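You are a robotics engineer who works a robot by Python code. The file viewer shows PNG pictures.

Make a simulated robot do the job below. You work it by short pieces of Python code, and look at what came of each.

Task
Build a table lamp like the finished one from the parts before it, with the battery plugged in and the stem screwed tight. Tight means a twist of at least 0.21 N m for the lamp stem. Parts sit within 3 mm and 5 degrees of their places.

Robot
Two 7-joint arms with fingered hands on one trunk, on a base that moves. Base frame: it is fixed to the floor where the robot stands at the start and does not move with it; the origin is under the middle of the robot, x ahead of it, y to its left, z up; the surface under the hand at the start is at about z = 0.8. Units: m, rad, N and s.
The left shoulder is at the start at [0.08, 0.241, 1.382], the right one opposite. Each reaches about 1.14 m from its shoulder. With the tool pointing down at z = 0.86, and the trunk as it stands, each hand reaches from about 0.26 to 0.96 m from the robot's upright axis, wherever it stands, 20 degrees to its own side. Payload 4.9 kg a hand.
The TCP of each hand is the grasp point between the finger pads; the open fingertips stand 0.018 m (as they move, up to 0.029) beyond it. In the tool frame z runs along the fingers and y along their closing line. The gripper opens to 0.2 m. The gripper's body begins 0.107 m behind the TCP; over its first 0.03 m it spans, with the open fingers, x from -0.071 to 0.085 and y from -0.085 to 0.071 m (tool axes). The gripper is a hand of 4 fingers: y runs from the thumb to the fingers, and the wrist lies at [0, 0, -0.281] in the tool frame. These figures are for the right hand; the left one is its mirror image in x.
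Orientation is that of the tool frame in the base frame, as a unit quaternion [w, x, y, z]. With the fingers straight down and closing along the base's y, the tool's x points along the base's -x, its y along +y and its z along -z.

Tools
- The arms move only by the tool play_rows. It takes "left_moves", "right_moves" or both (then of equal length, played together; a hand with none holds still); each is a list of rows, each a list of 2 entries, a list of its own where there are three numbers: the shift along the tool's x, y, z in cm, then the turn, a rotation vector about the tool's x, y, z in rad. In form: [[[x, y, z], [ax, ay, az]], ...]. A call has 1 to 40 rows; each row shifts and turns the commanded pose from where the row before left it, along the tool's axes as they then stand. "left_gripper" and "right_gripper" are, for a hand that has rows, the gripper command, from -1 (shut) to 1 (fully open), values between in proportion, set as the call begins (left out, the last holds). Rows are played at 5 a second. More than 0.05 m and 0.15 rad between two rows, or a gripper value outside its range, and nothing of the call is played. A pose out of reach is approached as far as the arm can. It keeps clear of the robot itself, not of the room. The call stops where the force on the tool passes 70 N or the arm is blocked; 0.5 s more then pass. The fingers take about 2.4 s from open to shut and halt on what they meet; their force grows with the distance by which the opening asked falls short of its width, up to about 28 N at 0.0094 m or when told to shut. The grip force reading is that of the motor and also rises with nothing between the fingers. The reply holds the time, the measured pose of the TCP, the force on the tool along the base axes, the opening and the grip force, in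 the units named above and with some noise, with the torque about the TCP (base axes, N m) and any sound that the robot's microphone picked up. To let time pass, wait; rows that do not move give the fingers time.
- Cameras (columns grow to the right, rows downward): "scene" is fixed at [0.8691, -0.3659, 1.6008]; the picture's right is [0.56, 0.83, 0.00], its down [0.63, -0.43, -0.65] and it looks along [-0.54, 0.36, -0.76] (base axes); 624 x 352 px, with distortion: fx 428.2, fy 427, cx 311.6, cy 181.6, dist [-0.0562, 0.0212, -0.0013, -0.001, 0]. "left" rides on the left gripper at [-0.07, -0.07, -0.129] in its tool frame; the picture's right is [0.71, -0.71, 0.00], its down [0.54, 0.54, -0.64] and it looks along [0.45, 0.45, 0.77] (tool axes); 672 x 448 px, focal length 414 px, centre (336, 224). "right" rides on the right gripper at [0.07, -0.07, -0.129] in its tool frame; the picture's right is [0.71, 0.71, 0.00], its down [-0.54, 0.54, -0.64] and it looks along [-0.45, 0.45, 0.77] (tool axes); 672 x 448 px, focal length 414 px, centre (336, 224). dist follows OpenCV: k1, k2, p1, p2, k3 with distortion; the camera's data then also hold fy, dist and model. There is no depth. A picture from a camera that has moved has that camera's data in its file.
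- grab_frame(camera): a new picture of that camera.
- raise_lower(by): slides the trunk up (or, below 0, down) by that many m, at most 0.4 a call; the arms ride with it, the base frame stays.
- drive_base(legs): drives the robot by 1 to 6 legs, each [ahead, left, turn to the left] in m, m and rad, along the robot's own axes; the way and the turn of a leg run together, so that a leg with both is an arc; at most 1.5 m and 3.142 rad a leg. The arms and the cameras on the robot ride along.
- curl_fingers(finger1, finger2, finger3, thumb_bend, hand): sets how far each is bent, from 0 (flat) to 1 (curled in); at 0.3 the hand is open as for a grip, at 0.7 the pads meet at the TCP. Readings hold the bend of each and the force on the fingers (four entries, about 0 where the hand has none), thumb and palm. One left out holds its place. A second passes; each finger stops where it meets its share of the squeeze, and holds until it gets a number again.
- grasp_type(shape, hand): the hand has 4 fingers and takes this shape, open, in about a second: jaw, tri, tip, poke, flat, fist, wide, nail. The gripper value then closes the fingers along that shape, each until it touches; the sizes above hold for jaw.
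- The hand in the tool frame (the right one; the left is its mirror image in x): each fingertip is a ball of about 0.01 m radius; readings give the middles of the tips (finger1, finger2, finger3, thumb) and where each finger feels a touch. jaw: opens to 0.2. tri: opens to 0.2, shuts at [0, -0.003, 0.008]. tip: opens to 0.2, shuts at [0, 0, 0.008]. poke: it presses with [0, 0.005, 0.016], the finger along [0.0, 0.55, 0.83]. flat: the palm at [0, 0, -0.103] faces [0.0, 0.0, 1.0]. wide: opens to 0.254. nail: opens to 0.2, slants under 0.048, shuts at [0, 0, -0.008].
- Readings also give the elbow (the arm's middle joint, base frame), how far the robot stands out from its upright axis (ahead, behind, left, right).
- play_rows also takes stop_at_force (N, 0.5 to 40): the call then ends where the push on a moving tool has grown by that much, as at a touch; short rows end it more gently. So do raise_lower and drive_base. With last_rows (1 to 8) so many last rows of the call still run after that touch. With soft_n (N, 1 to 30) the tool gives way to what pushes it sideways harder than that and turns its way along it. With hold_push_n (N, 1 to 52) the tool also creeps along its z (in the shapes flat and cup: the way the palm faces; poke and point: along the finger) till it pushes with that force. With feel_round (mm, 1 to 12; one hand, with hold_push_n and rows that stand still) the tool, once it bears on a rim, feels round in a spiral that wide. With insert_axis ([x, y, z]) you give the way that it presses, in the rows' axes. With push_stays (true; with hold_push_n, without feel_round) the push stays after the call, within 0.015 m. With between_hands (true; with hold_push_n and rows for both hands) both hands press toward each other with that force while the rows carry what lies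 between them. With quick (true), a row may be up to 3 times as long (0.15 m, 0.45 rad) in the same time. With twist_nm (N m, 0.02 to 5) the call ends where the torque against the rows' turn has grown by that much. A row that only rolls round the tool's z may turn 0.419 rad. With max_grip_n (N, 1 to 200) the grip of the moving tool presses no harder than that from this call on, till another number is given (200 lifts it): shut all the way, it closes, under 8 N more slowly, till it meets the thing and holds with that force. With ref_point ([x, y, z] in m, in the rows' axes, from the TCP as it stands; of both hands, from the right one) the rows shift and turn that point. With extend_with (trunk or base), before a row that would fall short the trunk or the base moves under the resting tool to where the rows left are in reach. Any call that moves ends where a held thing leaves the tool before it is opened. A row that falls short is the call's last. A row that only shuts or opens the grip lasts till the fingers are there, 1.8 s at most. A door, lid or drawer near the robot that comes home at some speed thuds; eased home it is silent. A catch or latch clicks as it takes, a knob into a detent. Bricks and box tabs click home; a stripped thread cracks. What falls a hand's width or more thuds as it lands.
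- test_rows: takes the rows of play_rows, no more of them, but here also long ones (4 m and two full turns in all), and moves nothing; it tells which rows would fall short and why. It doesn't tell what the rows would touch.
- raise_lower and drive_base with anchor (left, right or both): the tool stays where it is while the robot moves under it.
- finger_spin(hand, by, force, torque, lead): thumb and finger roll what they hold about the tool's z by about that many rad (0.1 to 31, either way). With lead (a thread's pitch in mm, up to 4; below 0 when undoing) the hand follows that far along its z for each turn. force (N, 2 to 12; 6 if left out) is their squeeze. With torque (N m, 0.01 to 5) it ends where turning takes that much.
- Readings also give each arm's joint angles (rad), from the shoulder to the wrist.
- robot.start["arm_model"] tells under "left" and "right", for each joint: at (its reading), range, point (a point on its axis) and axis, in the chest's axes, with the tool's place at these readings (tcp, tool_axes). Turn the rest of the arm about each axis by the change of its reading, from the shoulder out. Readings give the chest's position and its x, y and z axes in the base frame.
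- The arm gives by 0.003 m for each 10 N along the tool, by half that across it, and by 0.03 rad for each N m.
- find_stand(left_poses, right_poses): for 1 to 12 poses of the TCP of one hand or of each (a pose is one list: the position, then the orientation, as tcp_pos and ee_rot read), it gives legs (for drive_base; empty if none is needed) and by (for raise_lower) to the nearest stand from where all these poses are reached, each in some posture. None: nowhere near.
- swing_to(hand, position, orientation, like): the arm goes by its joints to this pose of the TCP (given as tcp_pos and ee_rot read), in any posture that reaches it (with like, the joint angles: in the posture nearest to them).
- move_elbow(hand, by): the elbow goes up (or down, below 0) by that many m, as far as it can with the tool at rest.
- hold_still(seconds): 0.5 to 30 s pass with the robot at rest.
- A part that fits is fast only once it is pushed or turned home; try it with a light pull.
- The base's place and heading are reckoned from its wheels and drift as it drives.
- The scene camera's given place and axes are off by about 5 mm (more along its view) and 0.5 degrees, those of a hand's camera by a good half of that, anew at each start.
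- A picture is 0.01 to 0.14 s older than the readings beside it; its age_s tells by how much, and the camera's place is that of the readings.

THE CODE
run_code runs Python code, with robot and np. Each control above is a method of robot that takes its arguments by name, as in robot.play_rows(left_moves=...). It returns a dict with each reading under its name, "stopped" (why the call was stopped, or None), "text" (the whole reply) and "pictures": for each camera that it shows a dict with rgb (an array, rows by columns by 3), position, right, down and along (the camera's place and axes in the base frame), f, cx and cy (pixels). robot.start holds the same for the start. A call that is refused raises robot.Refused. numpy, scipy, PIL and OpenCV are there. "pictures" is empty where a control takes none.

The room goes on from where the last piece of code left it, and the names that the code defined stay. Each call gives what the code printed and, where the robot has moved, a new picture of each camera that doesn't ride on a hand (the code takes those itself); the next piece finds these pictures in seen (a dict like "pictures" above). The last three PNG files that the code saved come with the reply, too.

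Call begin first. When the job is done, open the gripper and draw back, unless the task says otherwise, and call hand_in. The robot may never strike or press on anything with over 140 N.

Request:
begin()

```text
The code runs in /workdir/runs/start0.
time_s: 0.0
left_tcp_pos: [0.6338, 0.1145, 1.0952]
left_ee_rot: [-0.001, 0.0, 1.0, 0.001]
left_contact_force: [0.5, -0.3, 0.4]
left_ft_torque: [0.03, 0.03, 0.03]
left_opening: 0.2003
left_gripper_force: 0.0
left_shape: jaw
left_bend: [0.3, 0.3, 0.3, 0.3]
left_finger forces: [0.0, 0.0, 0.0, 0.0, 0.0, 0.0]
left_fingertips: [[-0.1096, -0.0004, 0.0086], [0.0001, 0.1098, 0.0086], [0.1105, -0.0002, 0.0077], [0.0004, -0.1097, 0.0083]]
left_joint angles: [0.611, 1.15, -1.225, 1.92, 1.255, -2.014, 2.733]
left_elbow: [0.4415, 0.4474, 1.211]
right_tcp_pos: [0.596, -0.387, 1.1209]
right_ee_rot: [-0.001, 0.0, 1.0, -0.001]
right_contact_force: [0.1, -0.6, -0.5]
right_ft_torque: [-0.02, 0.0, -0.02]
right_opening: 0.1998
right_gripper_force: 0.0
right_shape: jaw
right_bend: [0.3, 0.3, 0.3, 0.3]
right_finger forces: [0.0, 0.0, 0.0, 0.0, 0.0, 0.0]
right_fingertips: [[0.1083, 0.0005, 0.0078], [0.0002, 0.1088, 0.0081], [-0.1085, -0.0007, 0.0082], [-0.0004, -0.11, 0.0077]]
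right_joint angles: [1.197, 1.353, -1.356, 2.014, 1.456, -1.854, -0.794]
right_elbow: [0.2752, -0.6363, 1.2948]
trunk travel left (down, up): [-0.4, 0.44]
robot x, y, heading: [0.0007, -0.0012, 0.002]
stands out: [0.754, 0.3, 0.532, 0.725]
chest position: [0.0057, -0.0014, 1.3822]
chest axes: [[1.0, 0.0, -0.0045], [0.0, 1.0, 0.0011], [0.0045, -0.0011, 1.0]]
at 0 s; pictures: scene
```

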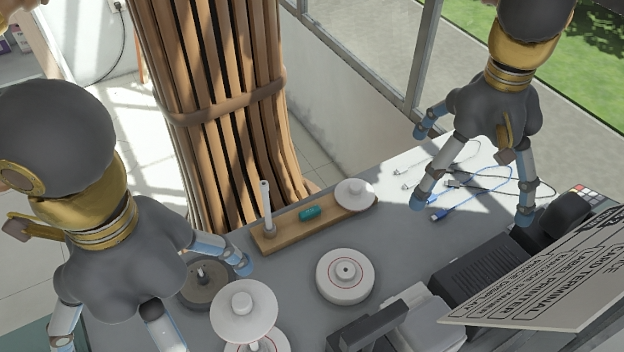

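```python
from PIL import Image
import json
print(robot.start.keys())
for c in ['scene','left','right']:
    r=robot.grab_frame(camera=c)
    p=r['pictures'][c]
    print(c,{k:v for k,v in p.items() if k!='rgb'})
    im=Image.fromarray(p['rgb'])
    im=im.resize((im.width*2,im.height*2),Image.LANCZOS)
    im.save(f'{c}.png')
print(robot.start['arm_model'])
```

```text
dict_keys(['stopped', 'text', 'time_s', 'left_tcp_pos', 'left_ee_rot', 'left_contact_force', 'left_ft_torque', 'left_opening', 'left_gripper_force', 'left_shape', 'left_bend', 'left_finger forces', 'left_fingertips', 'left_joint angles', 'left_elbow', 'right_tcp_pos', 'right_ee_rot', 'right_contact_force', 'right_ft_torque', 'right_opening', 'right_gripper_force', 'right_shape', 'right_bend', 'right_finger forces', 'right_fingertips', 'right_joint angles', 'right_elbow', 'trunk travel left (down, up)', 'robot x, y, heading', 'stands out', 'chest position', 'chest axes', 'pictures', 'arm_model'])
scene {'position': array([ 0.8691, -0.3659,  1.6008]), 'right': array([0.5602, 0.8283, 0.    ]), 'down': array([ 0.6303, -0.4263, -0.6488]), 'along': array([-0.5374,  0.3635, -0.761 ]), 'f': 428.2, 'cx': 311.6, 'cy': 181.6, 'fy': 427.0, 'dist': array([-0.0562,  0.0212, -0.0013, -0.001 ,  0.    ]), 'model': 'radial', 'age_s': 0.015}
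left {'position': array([0.7031, 0.0445, 1.2228]), 'right': array([-0.7075, -0.7067,  0.0021]), 'down': array([-0.5394,  0.5418,  0.6447]), 'along': array([-0.4568,  0.4549, -0.7644]), 'f': 414.3, 'cx': 336.0, 'cy': 224.0, 'age_s': 0.033}
right {'position': array([ 0.5282, -0.4545,  1.2503]), 'right': array([-0.7067,  0.7075, -0.0012]), 'down': array([0.5417, 0.5421, 0.6423]), 'along': array([ 0.4552,  0.4533, -0.7664]), 'f': 414.3, 'cx': 336.0, 'cy': 224.0, 'age_s': 0.019}
{'left': {'at': [0.61121, 1.15, -1.22522, 1.92004, 1.25437, -2.01446, 2.73266], 'range': [[-1.8675, 1.8675], [-1.15192, 2.16421], [-2.56563, 2.56563], [0.03491, 2.56563], [-2.86234, 2.86234], [-2.00713, 2.00713], [-3.00197, 3.00197]], 'point': [[0.0733, 0.2426, 0.1105], [0.0738, 0.2425, 0.0002], [0.1743, 0.3127, -0.0542], [0.4359, 0.4479, -0.1683], [0.5213, 0.3491, -0.1225], [0.6212, 0.1166, -0.001], [0.6217, 0.1166, -0.071]], 'axis': [[-0.0045, 0.0011, 1.0], [0.5738, -0.819, 0.0035], [-0.7494, -0.5233, 0.4057], [-0.1166, -0.4989, -0.8588], [-0.356, 0.8282, -0.4329], [-0.9174, -0.3978, -0.0066], [-0.0076, 0.001, 1.0]], 'slides': [False, False, False, False, False, False, False], 'tcp': [0.6233, 0.1163, -0.2817], 'tool_axes': [[-1.0, -0.0002, -0.0076], [-0.0002, 1.0, -0.001], [0.0076, -0.001, -1.0]]}, 'right': {'at': [1.1966, 1.35263, -1.35595, 2.01428, 1.4556, -1.85302, -0.7936], 'range': [[-1.8675, 1.8675], [-1.15192, 2.16421], [-2.56563, 2.56563], [0.03491, 2.56563], [-2.86234, 2.86234], [-2.00713, 2.00713], [-3.00197, 3.00197]], 'point': [[0.0733, -0.2392, 0.1111], [0.0738, -0.2394, 0.0008], [0.1218, -0.3613, -0.0279], [0.2721, -0.6328, -0.0861], [0.392, -0.5722, -0.0529], [0.5835, -0.383, 0.0266], [0.5842, -0.3832, -0.0434]], 'axis': [[0.0045, -0.0011, -1.0], [-0.9308, -0.3655, -0.0038], [0.3578,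 -0.909, -0.2138], [-0.1254, -0.2737, 0.9536], [0.6823, 0.674, 0.2832], [0.701, -0.7131, 0.0081], [0.0092, -0.0023, -1.0]], 'slides': [False, False, False, False, False, False, False], 'tcp': [0.5861, -0.3837, -0.2541], 'tool_axes': [[-1.0, 0.0003, -0.0092], [0.0003, 1.0, -0.0023], [0.0092, -0.0023, -1.0]]}}
at 0 s; pictures: scene.png, left.png, right.png
```

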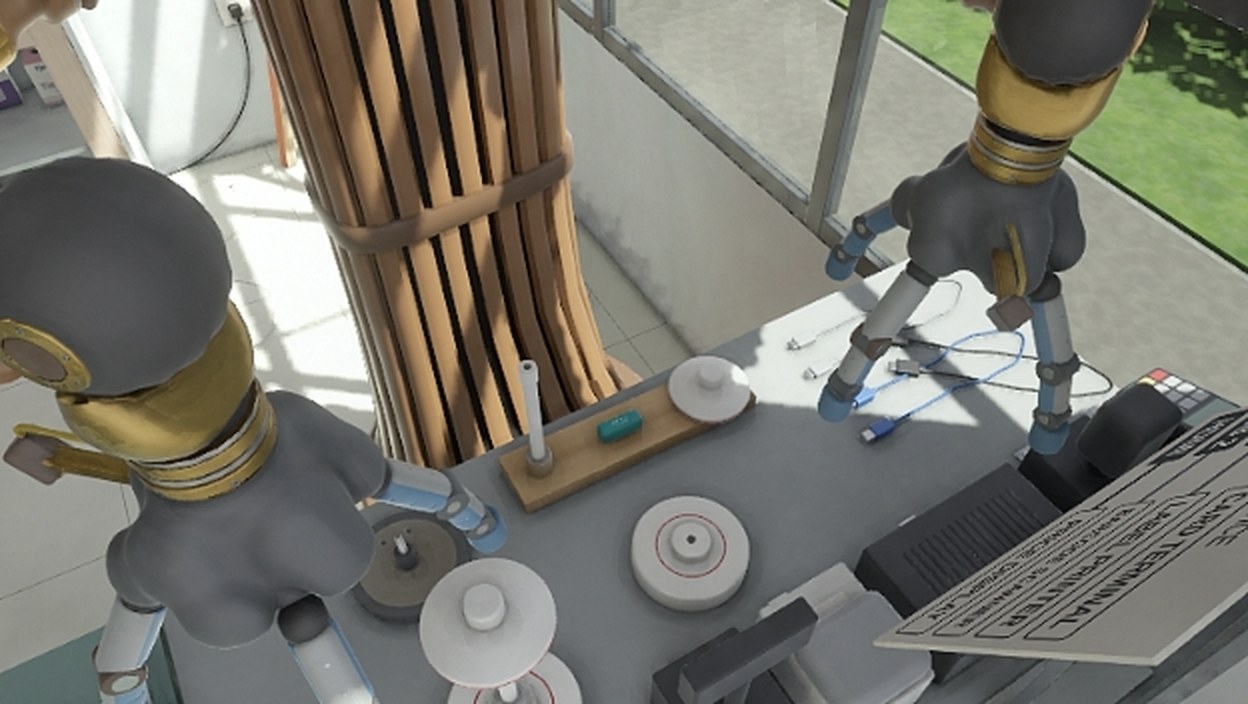

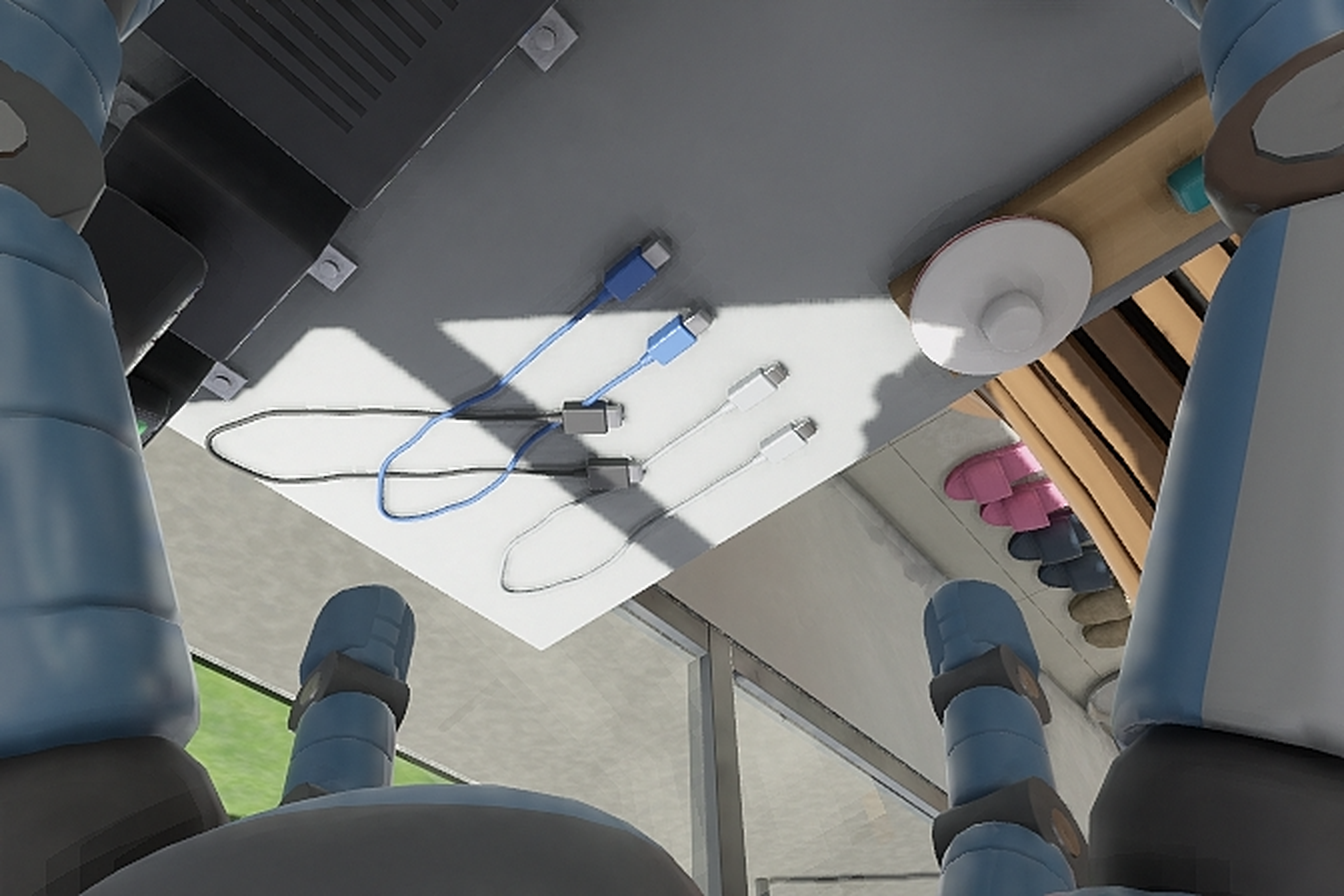

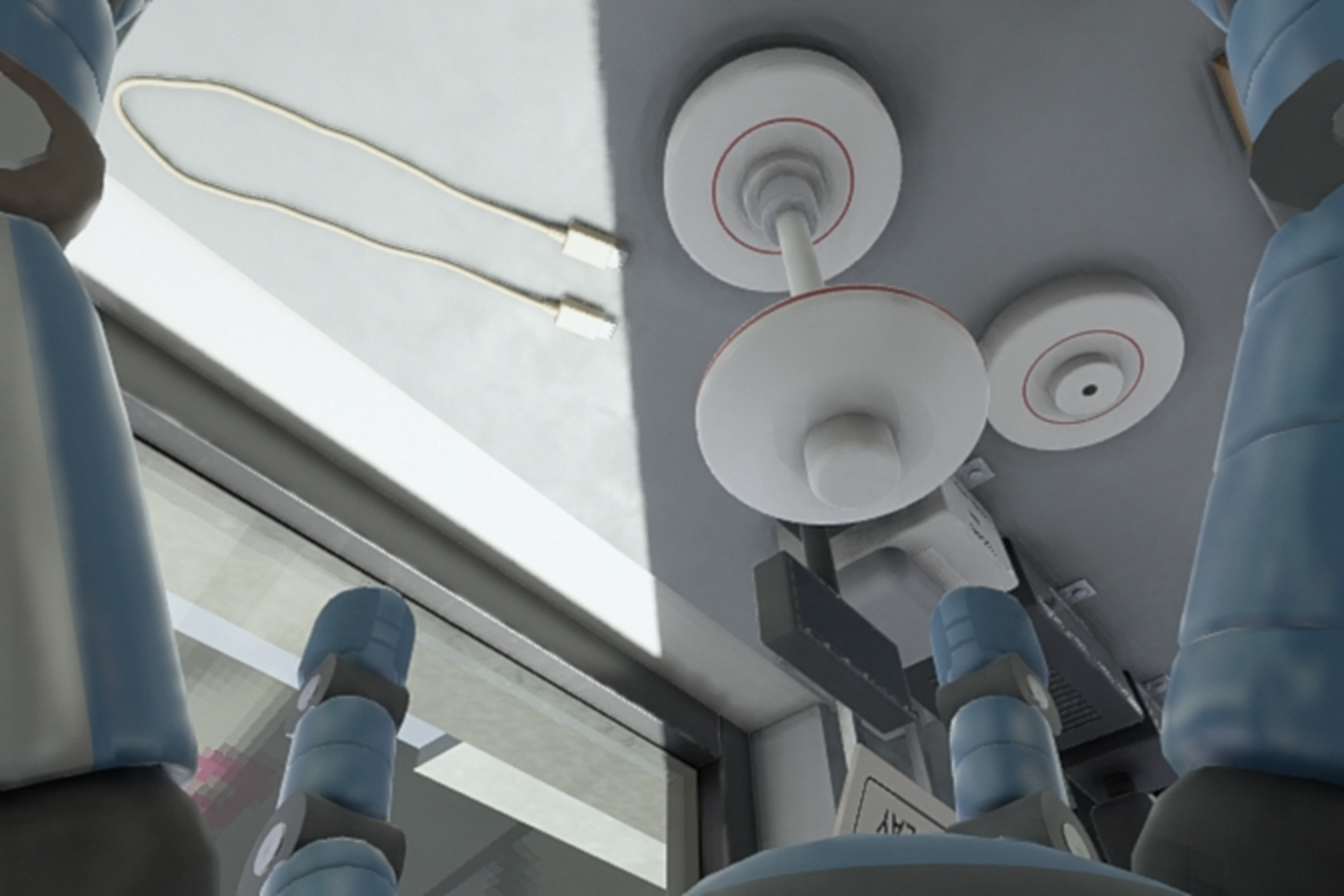

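```python
import cv2
from scipy.spatial.transform import Rotation as Rot
np.set_printoptions(precision=4,suppress=True,linewidth=160)
def q2R(q): return Rot.from_quat([q[1],q[2],q[3],q[0]]).as_matrix()
def R2q(R):
    x,y,z,w=Rot.from_matrix(R).as_quat(); return [w,x,y,z]
def ray(p,u,v):
    if 'dist' in p and p['dist'] is not None:
        K=np.array([[p['f'],0,p['cx']],[0,p.get('fy',p['f']),p['cy']],[0,0,1]])
        x,y=cv2.undistortPoints(np.array([[[u,v]]],float),K,np.array(p['dist']))[0,0]
    else:
        x=(u-p['cx'])/p['f']; y=(v-p['cy'])/p['f']
    d=x*np.array(p['right'])+y*np.array(p['down'])+np.array(p['along'])
    return np.array(p['position']),d/np.linalg.norm(d)
def onz(p,u,v,z):
    o,d=ray(p,u,v); return o+d*(z-o[2])/d[2]
def proj(p,X):
    X=np.atleast_2d(X)-np.array(p['position'])
    c=np.stack([X@np.array(p['right']),X@np.array(p['down']),X@np.array(p['along'])],1)
    if 'dist' in p and p['dist'] is not None:
        K=np.array([[p['f'],0,p['cx']],[0,p.get('fy',p['f']),p['cy']],[0,0,1]])
        return cv2.projectPoints(c,np.zeros(3),np.zeros(3),K,np.array(p['dist']))[0][:,0]
    return np.stack([c[:,0]/c[:,2]*p['f']+p['cx'],c[:,1]/c[:,2]*p['f']+p['cy']],1)
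def tri(obs):
    A=np.zeros((3,3));b=np.zeros(3)
    for p,u,v in obs:
        o,d=ray(p,u,v);M=np.eye(3)-np.outer(d,d);A+=M;b+=M@o
    X=np.linalg.solve(A,b)
    return X,[np.round(proj(p,X)[0]-[u,v],1) for p,u,v in obs]
PICS={}
def grab(c,name=None,scale=2,save=True):
    r=robot.grab_frame(camera=c);p=r['pictures'][c]
    if name: PICS[name]=p
    if save:
        im=Image.fromarray(p['rgb']); im=im.resize((im.width*scale,im.height*scale),Image.LANCZOS); im.save(f'{name or c}.png')
    return p
def crop(p,u0,v0,u1,v1,s=6,name='crop'):
    im=Image.fromarray(p['rgb']).crop((u0,v0,u1,v1)).resize(((u1-u0)*s,(v1-v0)*s),Image.BICUBIC); im.save(name+'.png')
S0=grab('scene','S0',save=False);L0=grab('left','L0',save=False);R0=grab('right','R0',save=False)
print('cover hole',tri([(S0,691/2,539/2),(R0,1089/2,390/2)]))
print('model shade top',tri([(S0,484/2,603/2),(R0,855/2,473/2)]))
print('shade top',tri([(S0,712/2,373/2),(L0,1008/2,328/2)]))
for n,(u,v,z) in dict(base=(405,560,.82),stem=(540,465,.82),batt=(620,425,.83),cover=(690,560,.82)).items(): print(n,onz(S0,u/2,v/2,z))
crop(S0,150,160,400,352,5)
```

```text
cover hole (array([ 0.561 , -0.0762,  0.8482]), [array([ 0.2, -1.8]), array([-3.3, -0.7])])
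model shade top (array([ 0.6092, -0.3015,  1.0626]), [array([ 1. , -2.9]), array([-6.5, -2.1])])
shade top (array([0.3883, 0.087 , 0.8177]), [array([0. , 0.1]), array([0.1, 0.2])])
base [ 0.4111 -0.3212  0.82  ]
stem [ 0.388  -0.1498  0.82  ]
batt [ 0.398  -0.0515  0.83  ]
cover [ 0.5712 -0.0833  0.82  ]
at 0 s; pictures: crop.png
```

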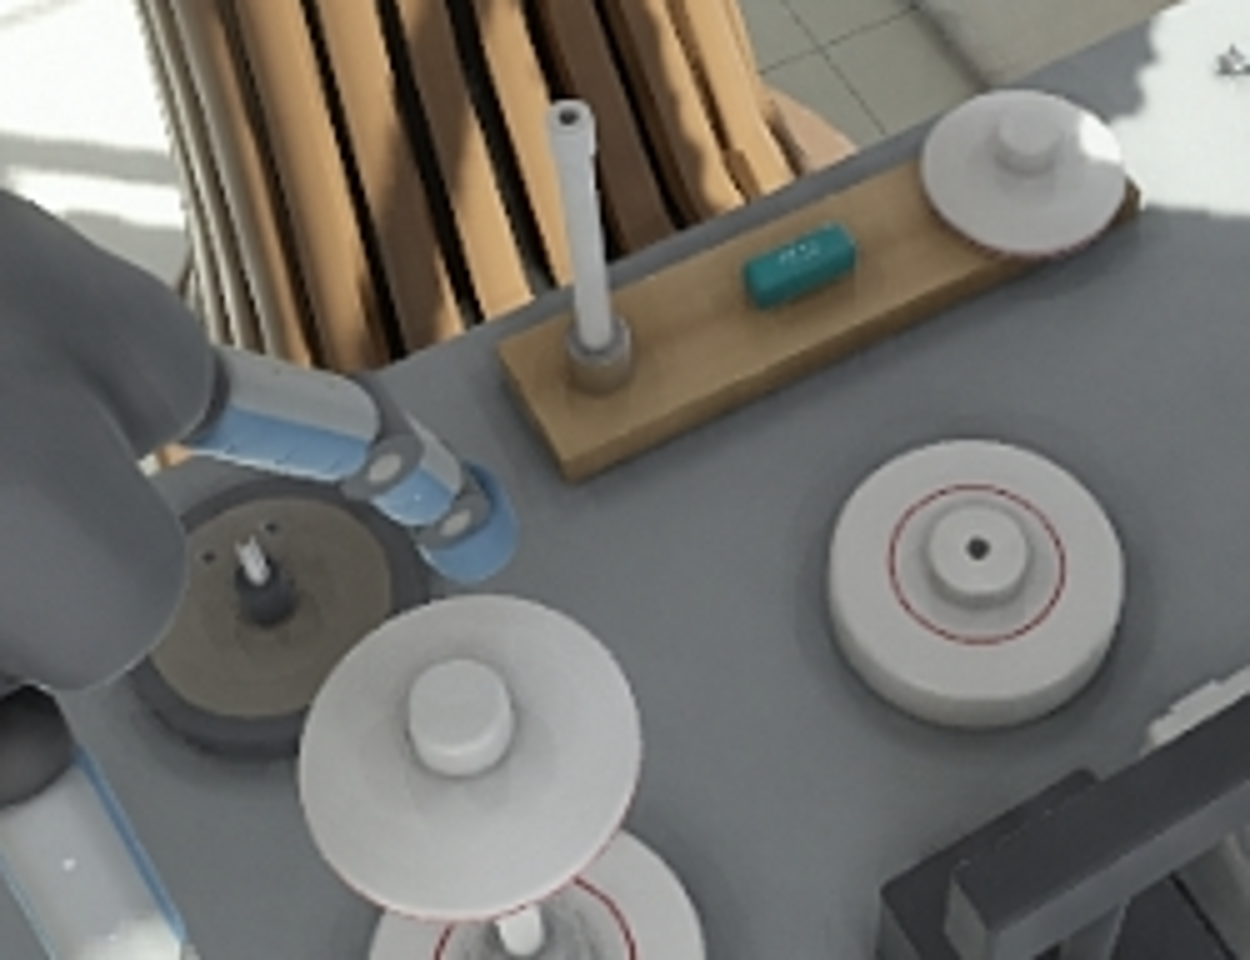

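```python
ST={}
def upd(r):
    ST.update({k:v for k,v in r.items() if k!='pictures'}); return r
upd(robot.start)
def pose(h): return np.array(ST[h+'_tcp_pos']),q2R(ST[h+'_ee_rot'])
RD=np.array([[-1.,0,0],[0,1,0],[0,0,-1]])
def Rz(a): return Rot.from_euler('z',a,degrees=True).as_matrix()
def down(yaw=0): return Rz(yaw)@RD
def mkrows(p0,R0,p1,R1,step=0.03,astep=0.12,nmin=1):
    dp=np.array(p1)-p0; rv=Rot.from_matrix(R0.T@R1).as_rotvec()
    n=max(nmin,int(np.ceil(np.linalg.norm(dp)/step)),int(np.ceil(np.linalg.norm(rv)/astep)))
    rows=[];R=R0.copy();dR=Rot.from_rotvec(rv/n).as_matrix()
    for i in range(n):
        rows.append([list(map(float,R.T@dp/n*100)),list(map(float,rv/n))]);R=R@dR
    return rows
def show(h,r=None):
    p,R=pose(h)
    yaw=np.degrees(np.arctan2(-R[1,0],-R[0,0]))
    print(h,'t',ST['time_s'],'pos',p,'z',R[:,2],'yaw %.1f'%yaw,'F',ST[h+'_contact_force'],'T',ST[h+'_ft_torque'],'open',ST[h+'_opening'],'gf',ST[h+'_gripper_force'],'stop',ST.get('stopped'))
    for l in ST['text'].split('\n'):
        if 'sound' in l.lower() or 'hear' in l.lower(): print('   ',l)
def play(h,rows,grip=None,**kw):
    a={h+'_moves':rows}
    if grip is not None: a[h+'_gripper']=float(grip)
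    return upd(robot.play_rows(**a,**kw))
def move(h,p1=None,R1=None,d=None,step=0.03,astep=0.12,grip=None,quiet=False,nmin=1,tail=0,**kw):
    p0,R0=pose(h)
    if p1 is None: p1=p0+(np.array(d) if d is not None else 0)
    if R1 is None: R1=R0
    rows=mkrows(p0,R0,p1,R1,step,astep,nmin)+[[[0,0,0],[0,0,0]]]*tail
    for i in range(0,len(rows),40):
        r=play(h,rows[i:i+40],grip,**kw)
        if r['stopped']: break
    if not quiet: show(h)
    return r
def test(h,p1,R1):
    p0,R0=pose(h)
    r=robot.test_rows(**{h+'_moves':mkrows(p0,R0,p1,R1,0.05,0.15)}); print(r['text'])
test('right',[0.33,-0.42,1.12],down(0))
r=move('right',[0.33,-0.42,1.12],down(0))
print(r['text'])
grab('right','R1')
```

```text
right hand would fall short: row 6 (row 6: joint 4 at its end (1 is at the shoulder); short by 0.023 m and 0.0 rad; the last pose is in reach with the trunk moved by -0.1 m; with extend_with the robot looks for a place from which the rows are in reach)
right fingertips at the last pose, as now bent (base frame): [[0.22, -0.418, 1.113], [0.329, -0.309, 1.113], [0.438, -0.418, 1.113], [0.329, -0.528, 1.113]]
right t 3.0 pos [ 0.3571 -0.4171  1.1228] z [-0.002 -0.002 -1.   ] yaw -0.0 F [0.3, -0.9, 0.3] T [0.01, 0.0, -0.01] open 0.1998 gf 0.1 stop None
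time_s: 3.0
left_tcp_pos: [0.634, 0.1148, 1.0953]
left_ee_rot: [-0.001, 0.0, 1.0, 0.001]
left_contact_force: [-0.7, -0.1, 0.1]
left_ft_torque: [0.01, 0.01, 0.03]
left_opening: 0.2003
left_gripper_force: 0.0
left_shape: jaw
left_bend: [0.3, 0.3, 0.3, 0.3]
left_finger forces: [0.0, 0.0, 0.1, 0.1, 0.0, 0.1]
left_fingertips: [[-0.1096, -0.0004, 0.0086], [0.0001, 0.1098, 0.0086], [0.1105, -0.0002, 0.0077], [0.0004, -0.1097, 0.0083]]
left_joint angles: [0.611, 1.148, -1.229, 1.915, 1.251, -2.012, 2.728]
left_elbow: [0.4445, 0.4469, 1.2135]
right_tcp_pos: [0.3571, -0.4171, 1.1228]
right_ee_rot: [-0.001, 0.0, 1.0, -0.001]
right_contact_force: [0.3, -0.9, 0.3]
right_ft_torque: [0.01, 0.0, -0.01]
right_opening: 0.1998
right_gripper_force: 0.1
right_shape: jaw
right_bend: [0.3, 0.3, 0.3, 0.3]
right_finger forces: [0.0, 0.0, 0.0, 0.0, 0.0, 0.1]
right_fingertips: [[0.1083, 0.0005, 0.0078], [0.0002, 0.1088, 0.0081], [-0.1085, -0.0007, 0.0082], [-0.0004, -0.11, 0.0077]]
right_joint angles: [1.744, 1.477, -1.463, 2.571, 1.607, -1.707, -0.747]
right_elbow: [0.0433, -0.6881, 1.3468]
right hand out of reach, approached as far as the arm can: row 9 (row 9: joint 4 at its end (1 is at the shoulder); short by 0.028 m and 0.0 rad)
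right joints allow a turn about the tool's z of: [3.665, -2.269]
trunk travel left (down, up): [-0.4, 0.44]
robot x, y, heading: [0.0007, -0.0012, 0.002]
stands out: [0.754, 0.3, 0.532, 0.77]
chest position: [0.0055, -0.0014, 1.3838]
chest axes: [[1.0, 0.0, -0.0035], [0.0, 1.0, 0.0013], [0.0035, -0.0013, 1.0]]
at 3 s; pictures: scene, R1.png
```

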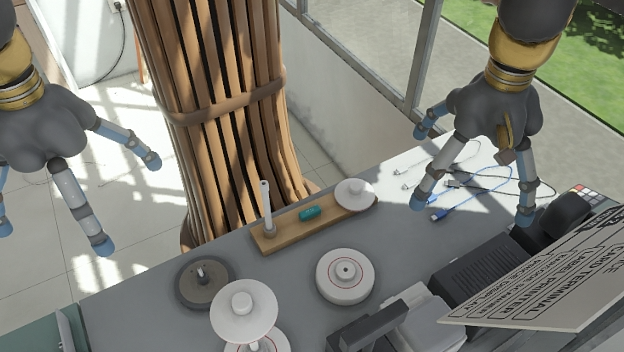

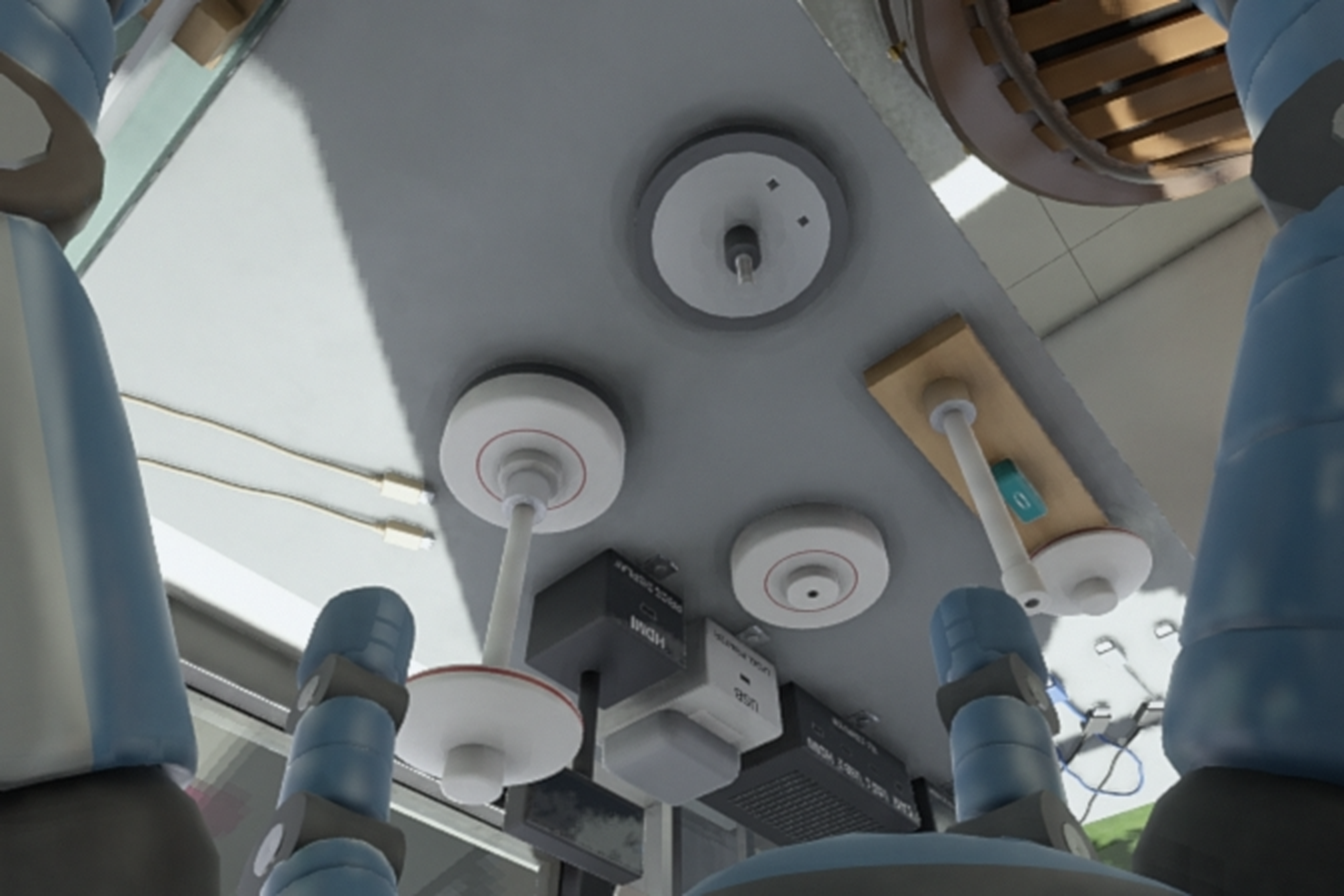

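```python
R1=PICS['R1']; S1=grab('scene','S1',save=False)
crop(S1,165,235,245,320,10,'c1'); crop(R1,300,50,440,180,7,'c2'); crop(R1,420,140,600,320,5,'c3')
print('cover hole',tri([(S0,691/2,539/2),(R0,1089/2,390/2),(R1,812.5/2,593.5/2)]))
print('cover hole R only',tri([(R0,1089/2,390/2),(R1,812.5/2,593.5/2)]))
print('model shade top',tri([(S0,484/2,603/2),(R0,855/2,473/2),(R1,473/2,786/2)]))
print('stem top',tri([(S0,150+569/5,160+117/5),(R1,1032/2,602/2)]))
print('batt top',tri([(S0,150+800/5,160+250/5),(R1,1021/2,498/2)]))
print('hole1',tri([(S0,150+208/5,160+556/5),(R1,772/2,184/2)]))
print('hole2',tri([(S0,150+271/5,160+526/5),(R1,803/2,221/2)]))
print('stud top',tri([(S0,150+249/5,160+543/5),(R1,745/2,281/2)]))
print('shade top',tri([(S0,712/2,373/2),(L0,1008/2,328/2),(R1,1099/2,602/2)]))
```

```text
cover hole (array([ 0.5581, -0.0705,  0.8415]), [array([ 1.4, -2.7]), array([-0.8, -2.6]), array([-2.8, -0.2])])
cover hole R only (array([ 0.5598, -0.0599,  0.8347]), [array([-0.1, -0.1]), array([0.1, 0.1])])
model shade top (array([ 0.6079, -0.2986,  1.0598]), [array([ 2.7, -3.8]), array([-2.8, -3.8]), array([-4.3, -0.4])])
stem top (array([ 0.3874, -0.147 ,  0.991 ]), [array([ 0.6, -2.5]), array([-4.9, -2.7])])
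batt top (array([ 0.3947, -0.048 ,  0.8398]), [array([ 0.5, -1.8]), array([-2.9, -1.5])])
hole1 (array([ 0.3756, -0.3267,  0.8164]), [array([ 1.5, -2. ]), array([-4. , -2.1])])
hole2 (array([ 0.3772, -0.299 ,  0.817 ]), [array([ 1.4, -2.1]), array([-4.1, -2.1])])
stud top (array([ 0.4094, -0.3141,  0.8639]), [array([ 1.2, -1.7]), array([-3.2, -1.7])])
shade top (array([0.4053, 0.0804, 0.8451]), [array([ 3.2, -1.6]), array([5.3, 0.4]), array([-2.8, -3.4])])
at 3 s; pictures: c1.png, c2.png, c3.png
```

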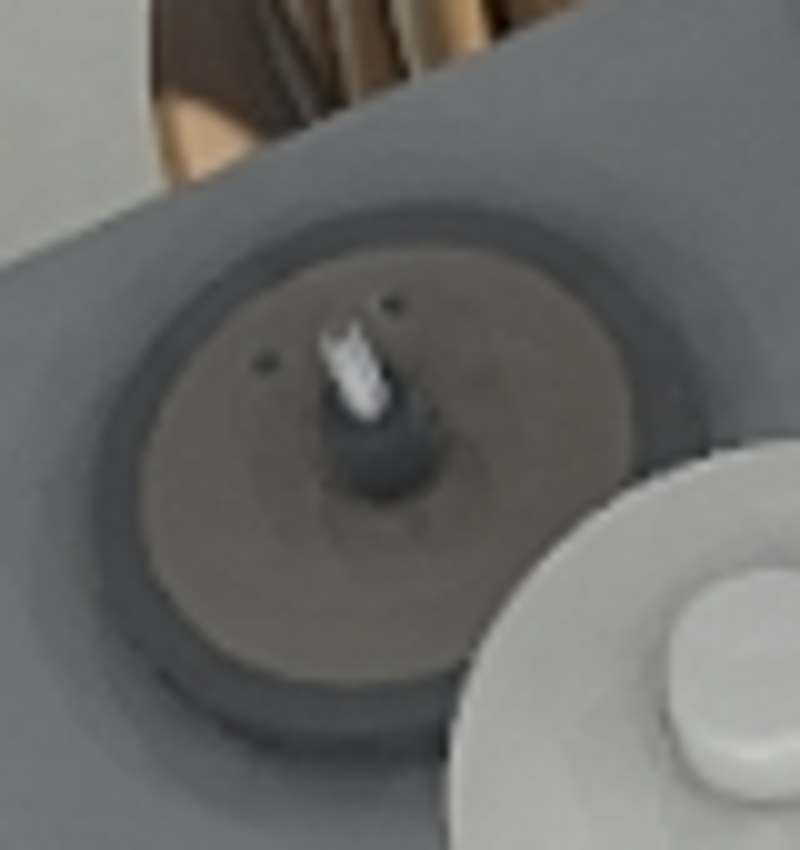

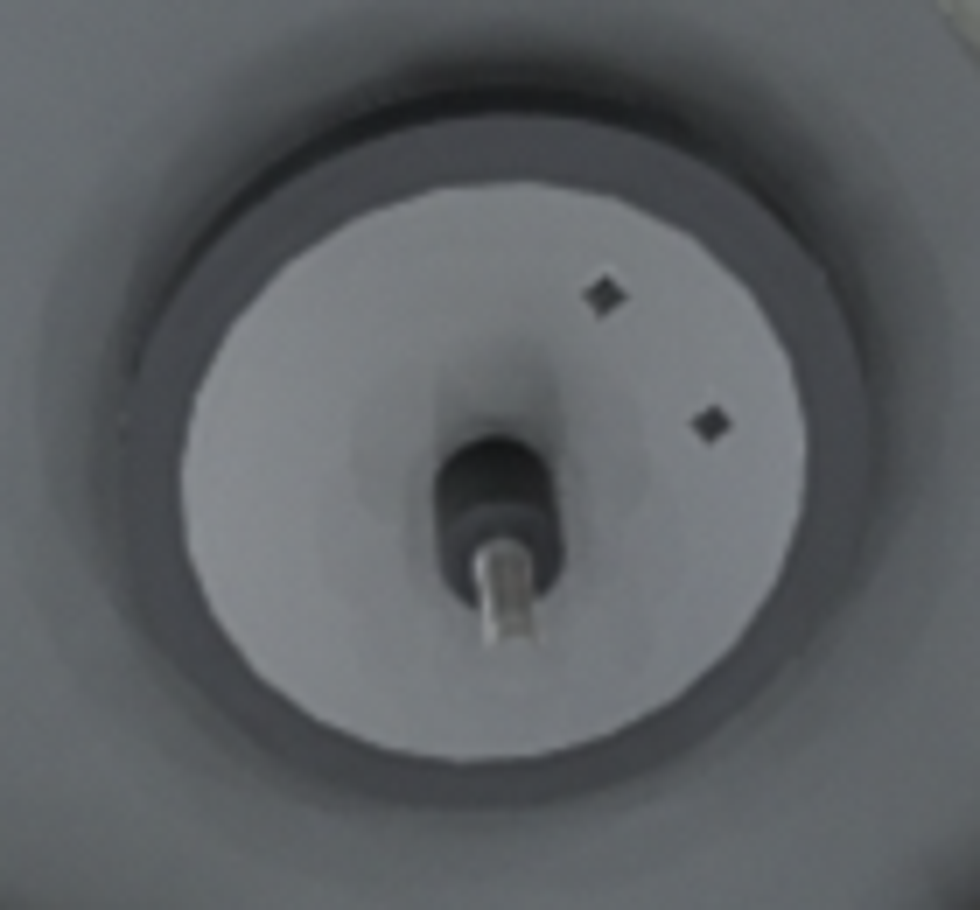

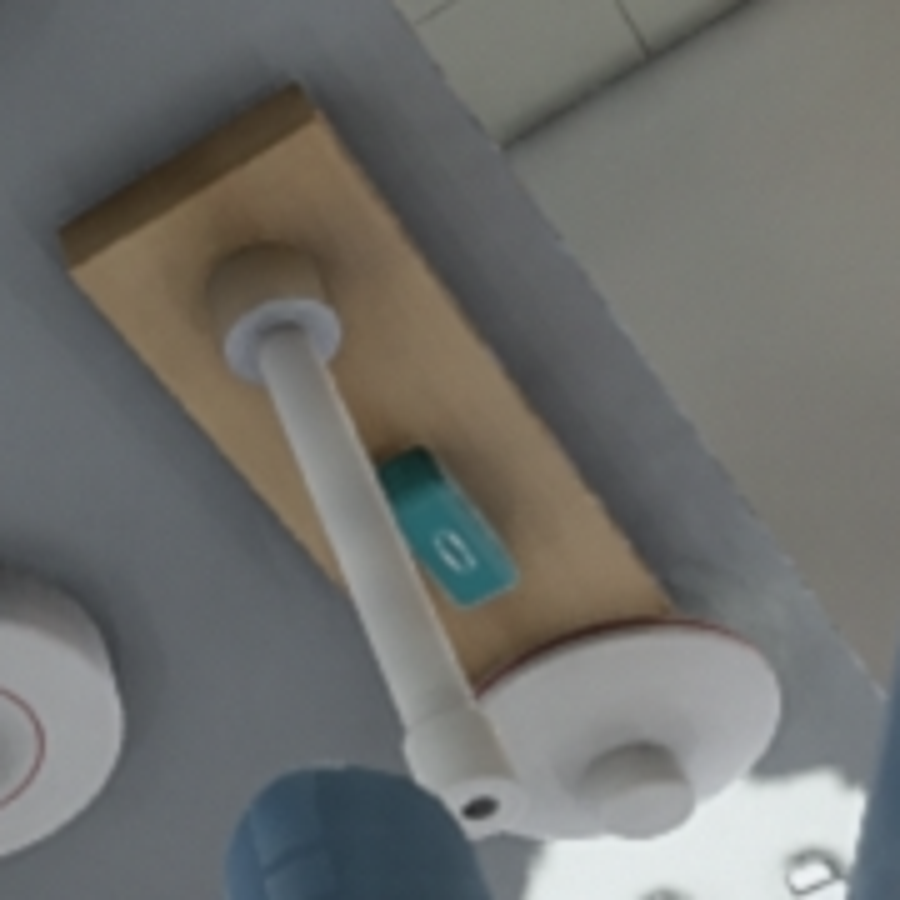

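```python
r=upd(robot.raise_lower(by=0.15)); show('right'); show('left')
test('right',[0.36,-0.38,1.05],down(0))
r=move('right',[0.36,-0.38,1.05],down(0),grip=0.0)
print(ST['right_joint angles'],ST['right_elbow'],ST['right_fingertips'])
grab('right','R2')
```

```text
right t 5.5 pos [ 0.3555 -0.4173  1.2712] z [-0.004  0.002 -1.   ] yaw 0.0 F [0.1, -0.1, -0.9] T [0.01, 0.0, -0.03] open 0.1998 gf 0.2 stop None
left t 5.5 pos [0.6337 0.1131 1.2452] z [-0.002  0.002 -1.   ] yaw 0.0 F [-1.0, 0.1, -0.7] T [-0.04, 0.0, 0.0] open 0.2003 gf 0.1 stop None
every row is in reach
right fingertips at the last pose, as now bent (base frame): [[0.252, -0.379, 1.042], [0.361, -0.27, 1.043], [0.47, -0.379, 1.043], [0.361, -0.489, 1.042]]
right t 8.1 pos [ 0.3606 -0.379   1.0491] z [-0.004  0.002 -1.   ] yaw 0.0 F [0.6, -0.3, -0.6] T [0.01, 0.02, -0.01] open 0.0989 gf 0.0 stop None
[1.698, 1.283, -2.086, 2.454, 0.991, -1.489, -0.716] [0.062, -0.6663, 1.3871] [[0.0582, -0.0005, 0.0077], [0.0007, 0.06, 0.0081], [-0.0596, -0.0004, 0.0085], [-0.0001, -0.0599, 0.0085]]
at 8 s; pictures: scene, R2.png
```

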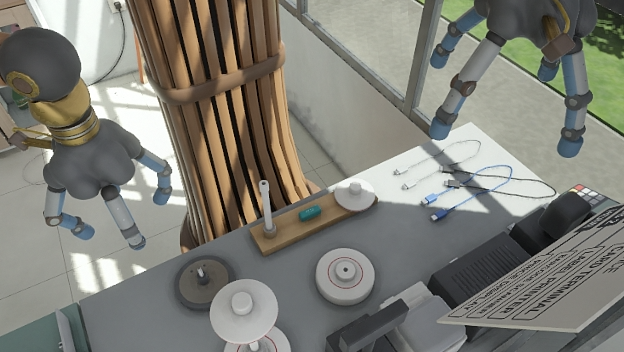

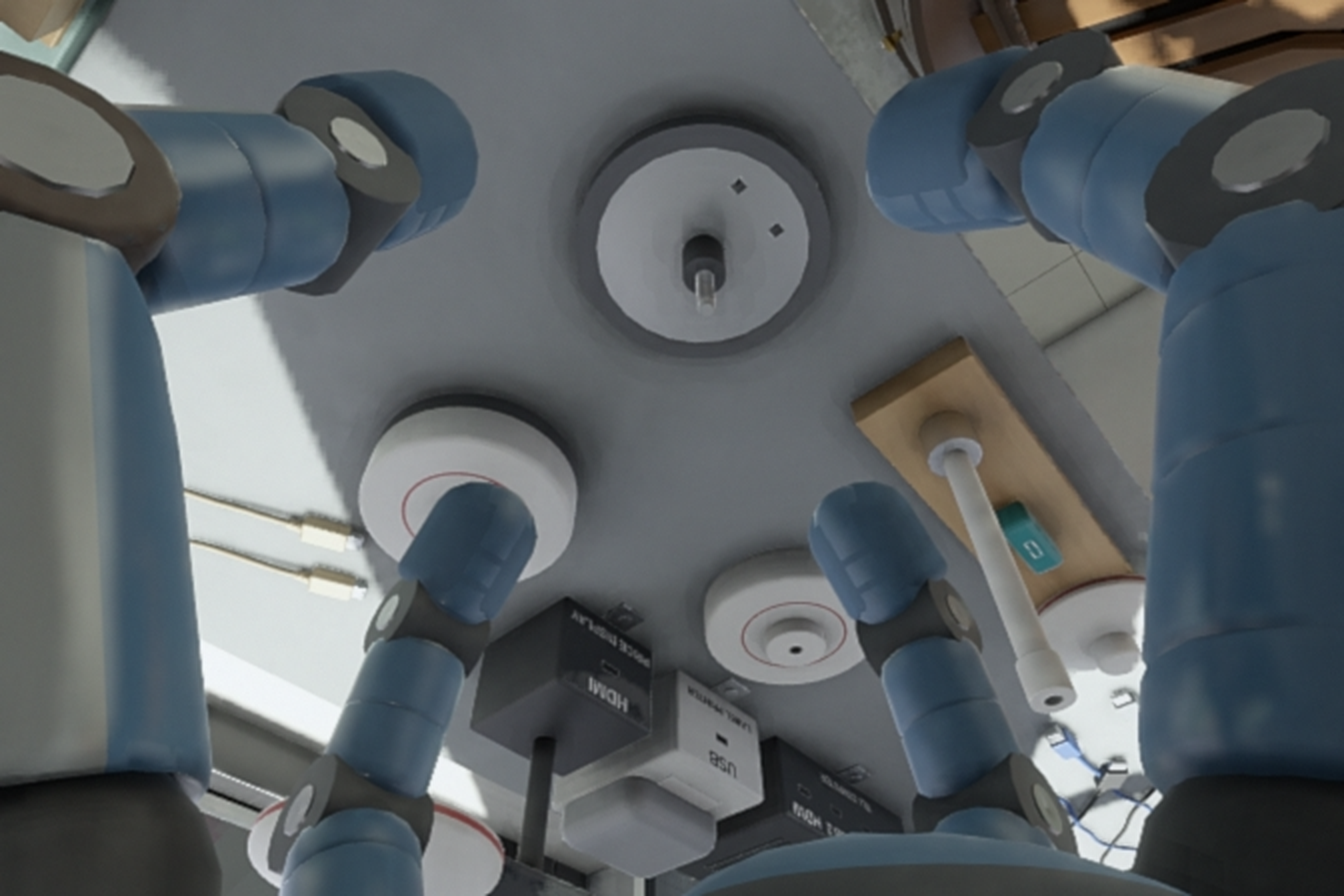

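```python
move('right',[0.385,-0.313,1.0],down(0),grip=0.3)
move('right',[0.385,-0.313,0.90],down(0),tail=2)
grab('right','B0')
move('right',[0.385,-0.313,0.90],down(90),tail=2); grab('right','B90')
move('right',[0.385,-0.313,0.90],down(0),quiet=True)
move('right',[0.385,-0.313,0.90],down(-90),tail=2); grab('right','Bm90')
print(ST['right_joint angles'])
```

```text
right t 9.3 pos [ 0.3865 -0.3128  0.9998] z [ 0.004  0.    -1.   ] yaw -0.0 F [-0.7, -0.5, 0.0] T [0.0, -0.01, -0.01] open 0.1298 gf 0.1 stop None
right t 10.6 pos [ 0.3867 -0.3131  0.9019] z [ 0.  0. -1.] yaw 0.1 F [-0.1, 0.2, -1.0] T [-0.01, -0.03, -0.03] open 0.1298 gf 0.1 stop None
right t 13.9 pos [ 0.3849 -0.313   0.9012] z [-0.0042  0.0014 -1.    ] yaw 89.8 F [-0.2, -0.4, 0.5] T [-0.01, 0.0, -0.01] open 0.1298 gf 0.1 stop None
right t 20.5 pos [ 0.3839 -0.3144  0.9024] z [-0.0042 -0.0014 -1.    ] yaw -90.2 F [0.3, -0.2, 0.4] T [-0.01, 0.01, 0.02] open 0.1298 gf 0.0 stop None
[1.656, 0.953, -2.269, 2.197, 0.677, -1.487, 0.817]
at 21 s; pictures: scene, B0.png, B90.png, Bm90.png
```

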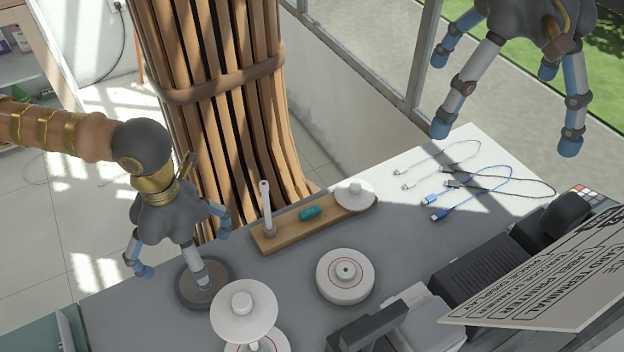

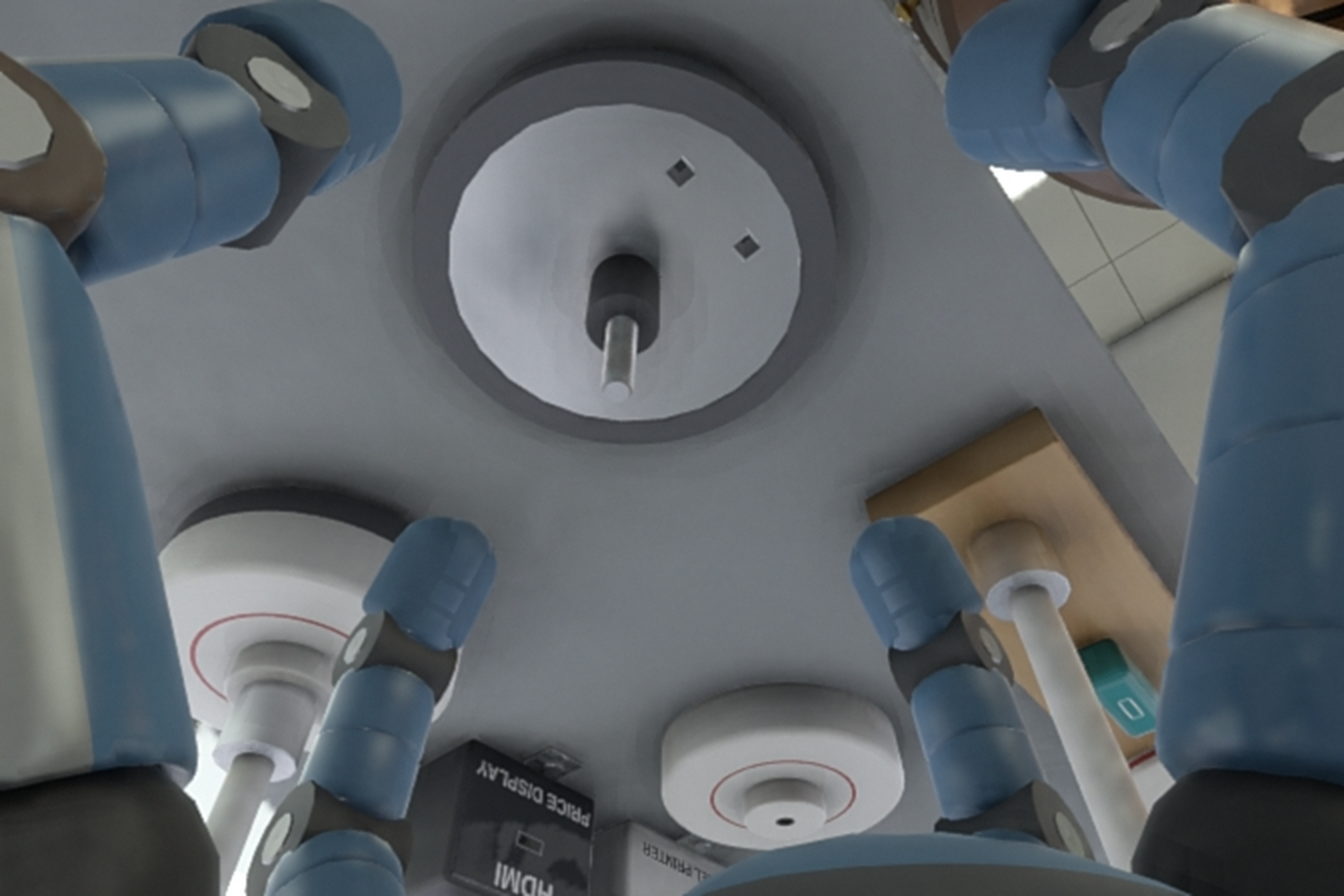

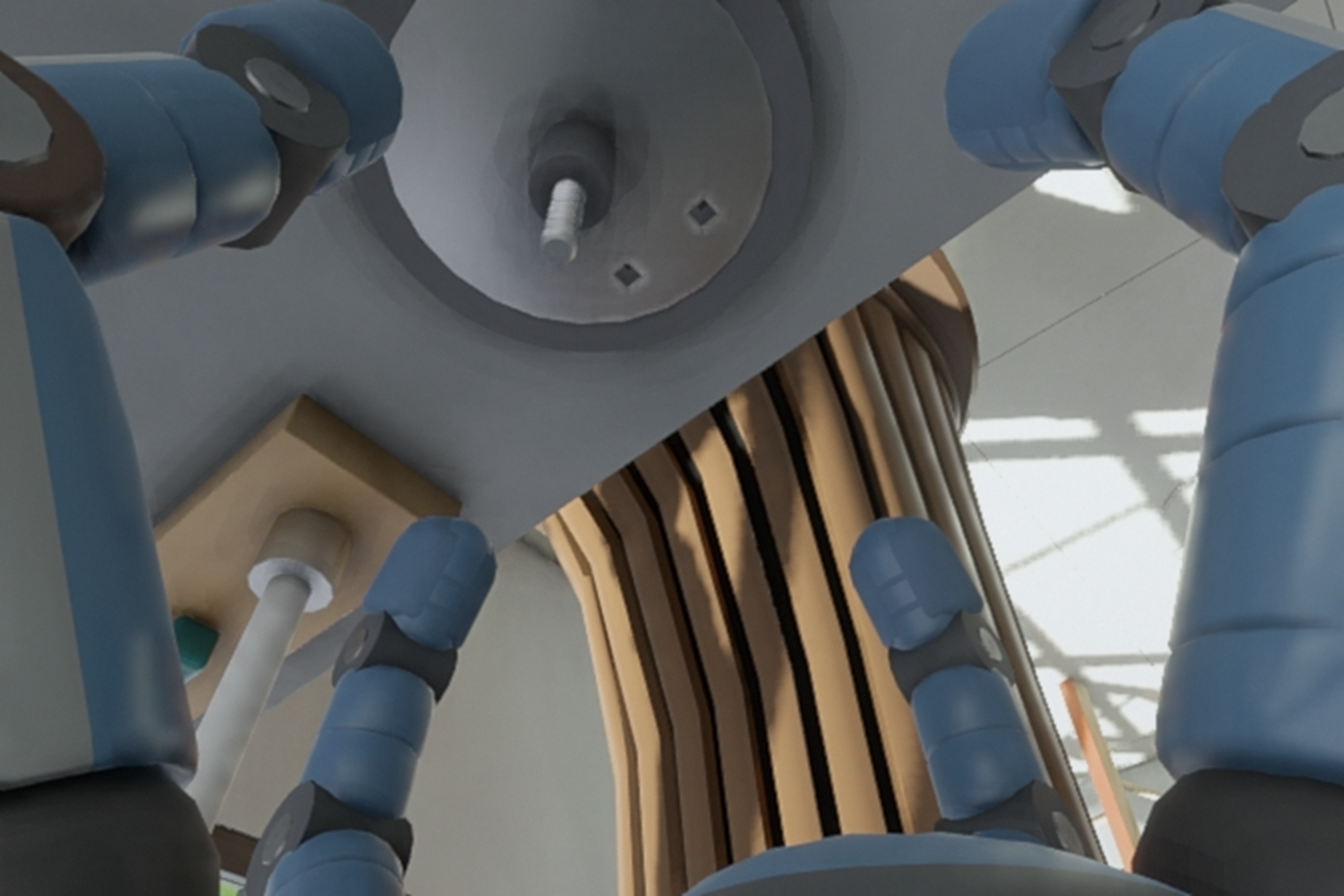

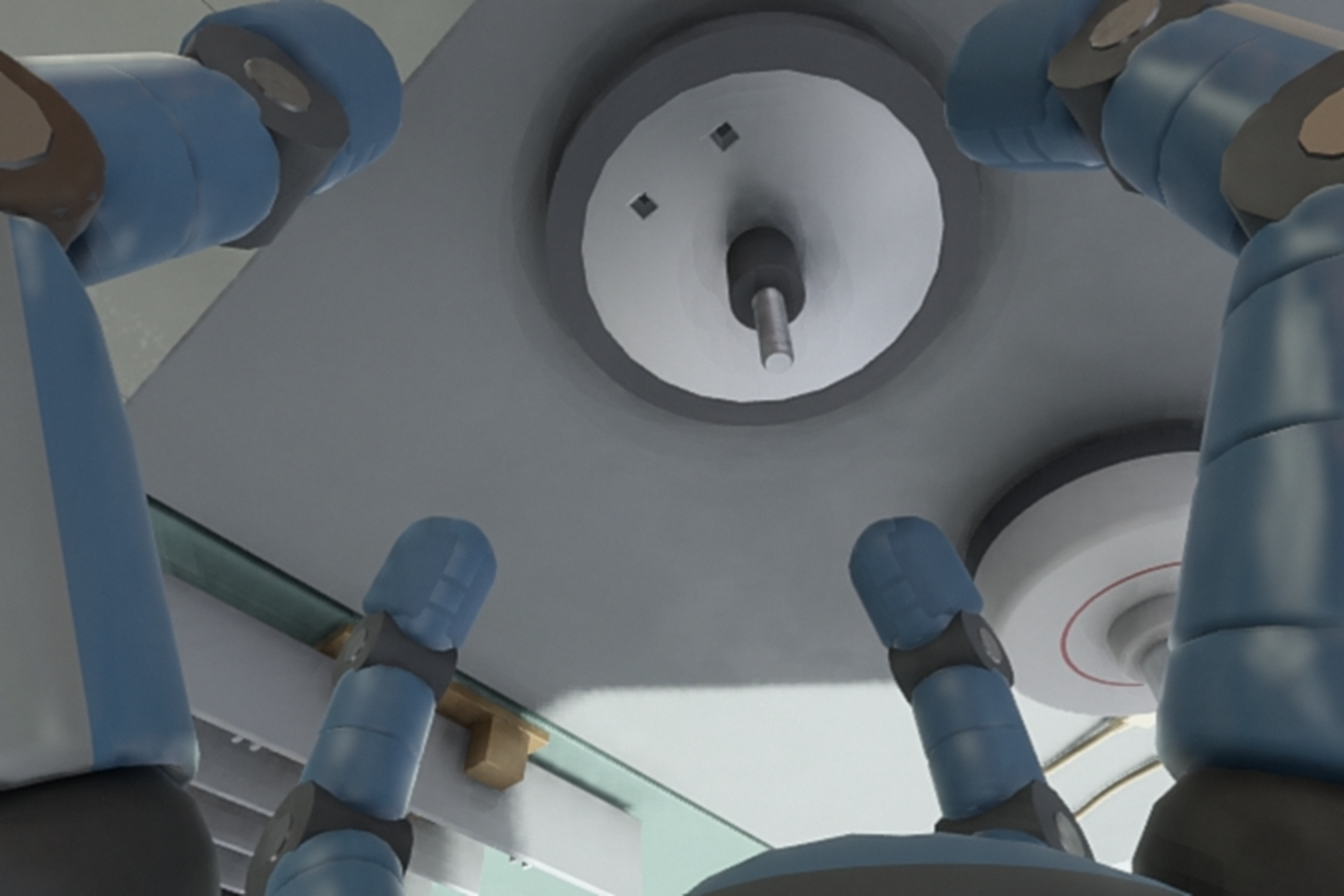

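```python
move('right',[0.385,-0.313,0.90],down(-179),tail=2); grab('right','B180')
move('right',[0.385,-0.313,1.08],down(-179),quiet=True)
move('right',[0.40,-0.06,1.08],down(-179),tail=2); grab('right','T180')
print(ST['right_joint angles'])
move('right',[0.40,-0.06,1.08],down(-90),tail=2); grab('right','Tm90')
print(ST['right_joint angles'])
```

```text
right t 23.6 pos [ 0.3852 -0.3125  0.8998] z [-0.002 -0.002 -1.   ] yaw -179.1 F [0.6, 0.0, 0.2] T [0.01, -0.03, 0.02] open 0.1298 gf 0.0 stop None
right t 28.7 pos [ 0.4007 -0.0622  1.0819] z [ 0.002  0.    -1.   ] yaw -178.7 F [-0.5, -0.5, 0.1] T [-0.01, -0.01, 0.0] open 0.1297 gf 0.0 stop None
[0.813, 0.792, -1.737, 2.377, 0.88, -2.009, 3.021]
right t 31.8 pos [ 0.3989 -0.0587  1.0785] z [ 0.     -0.0028 -1.    ] yaw -90.0 F [0.4, 0.7, -0.6] T [-0.01, 0.0, -0.01] open 0.1297 gf 0.1 stop None
[0.675, 1.229, -1.909, 2.372, 1.091, -1.597, 1.751]
at 32 s; pictures: scene, B180.png, T180.png, Tm90.png
```

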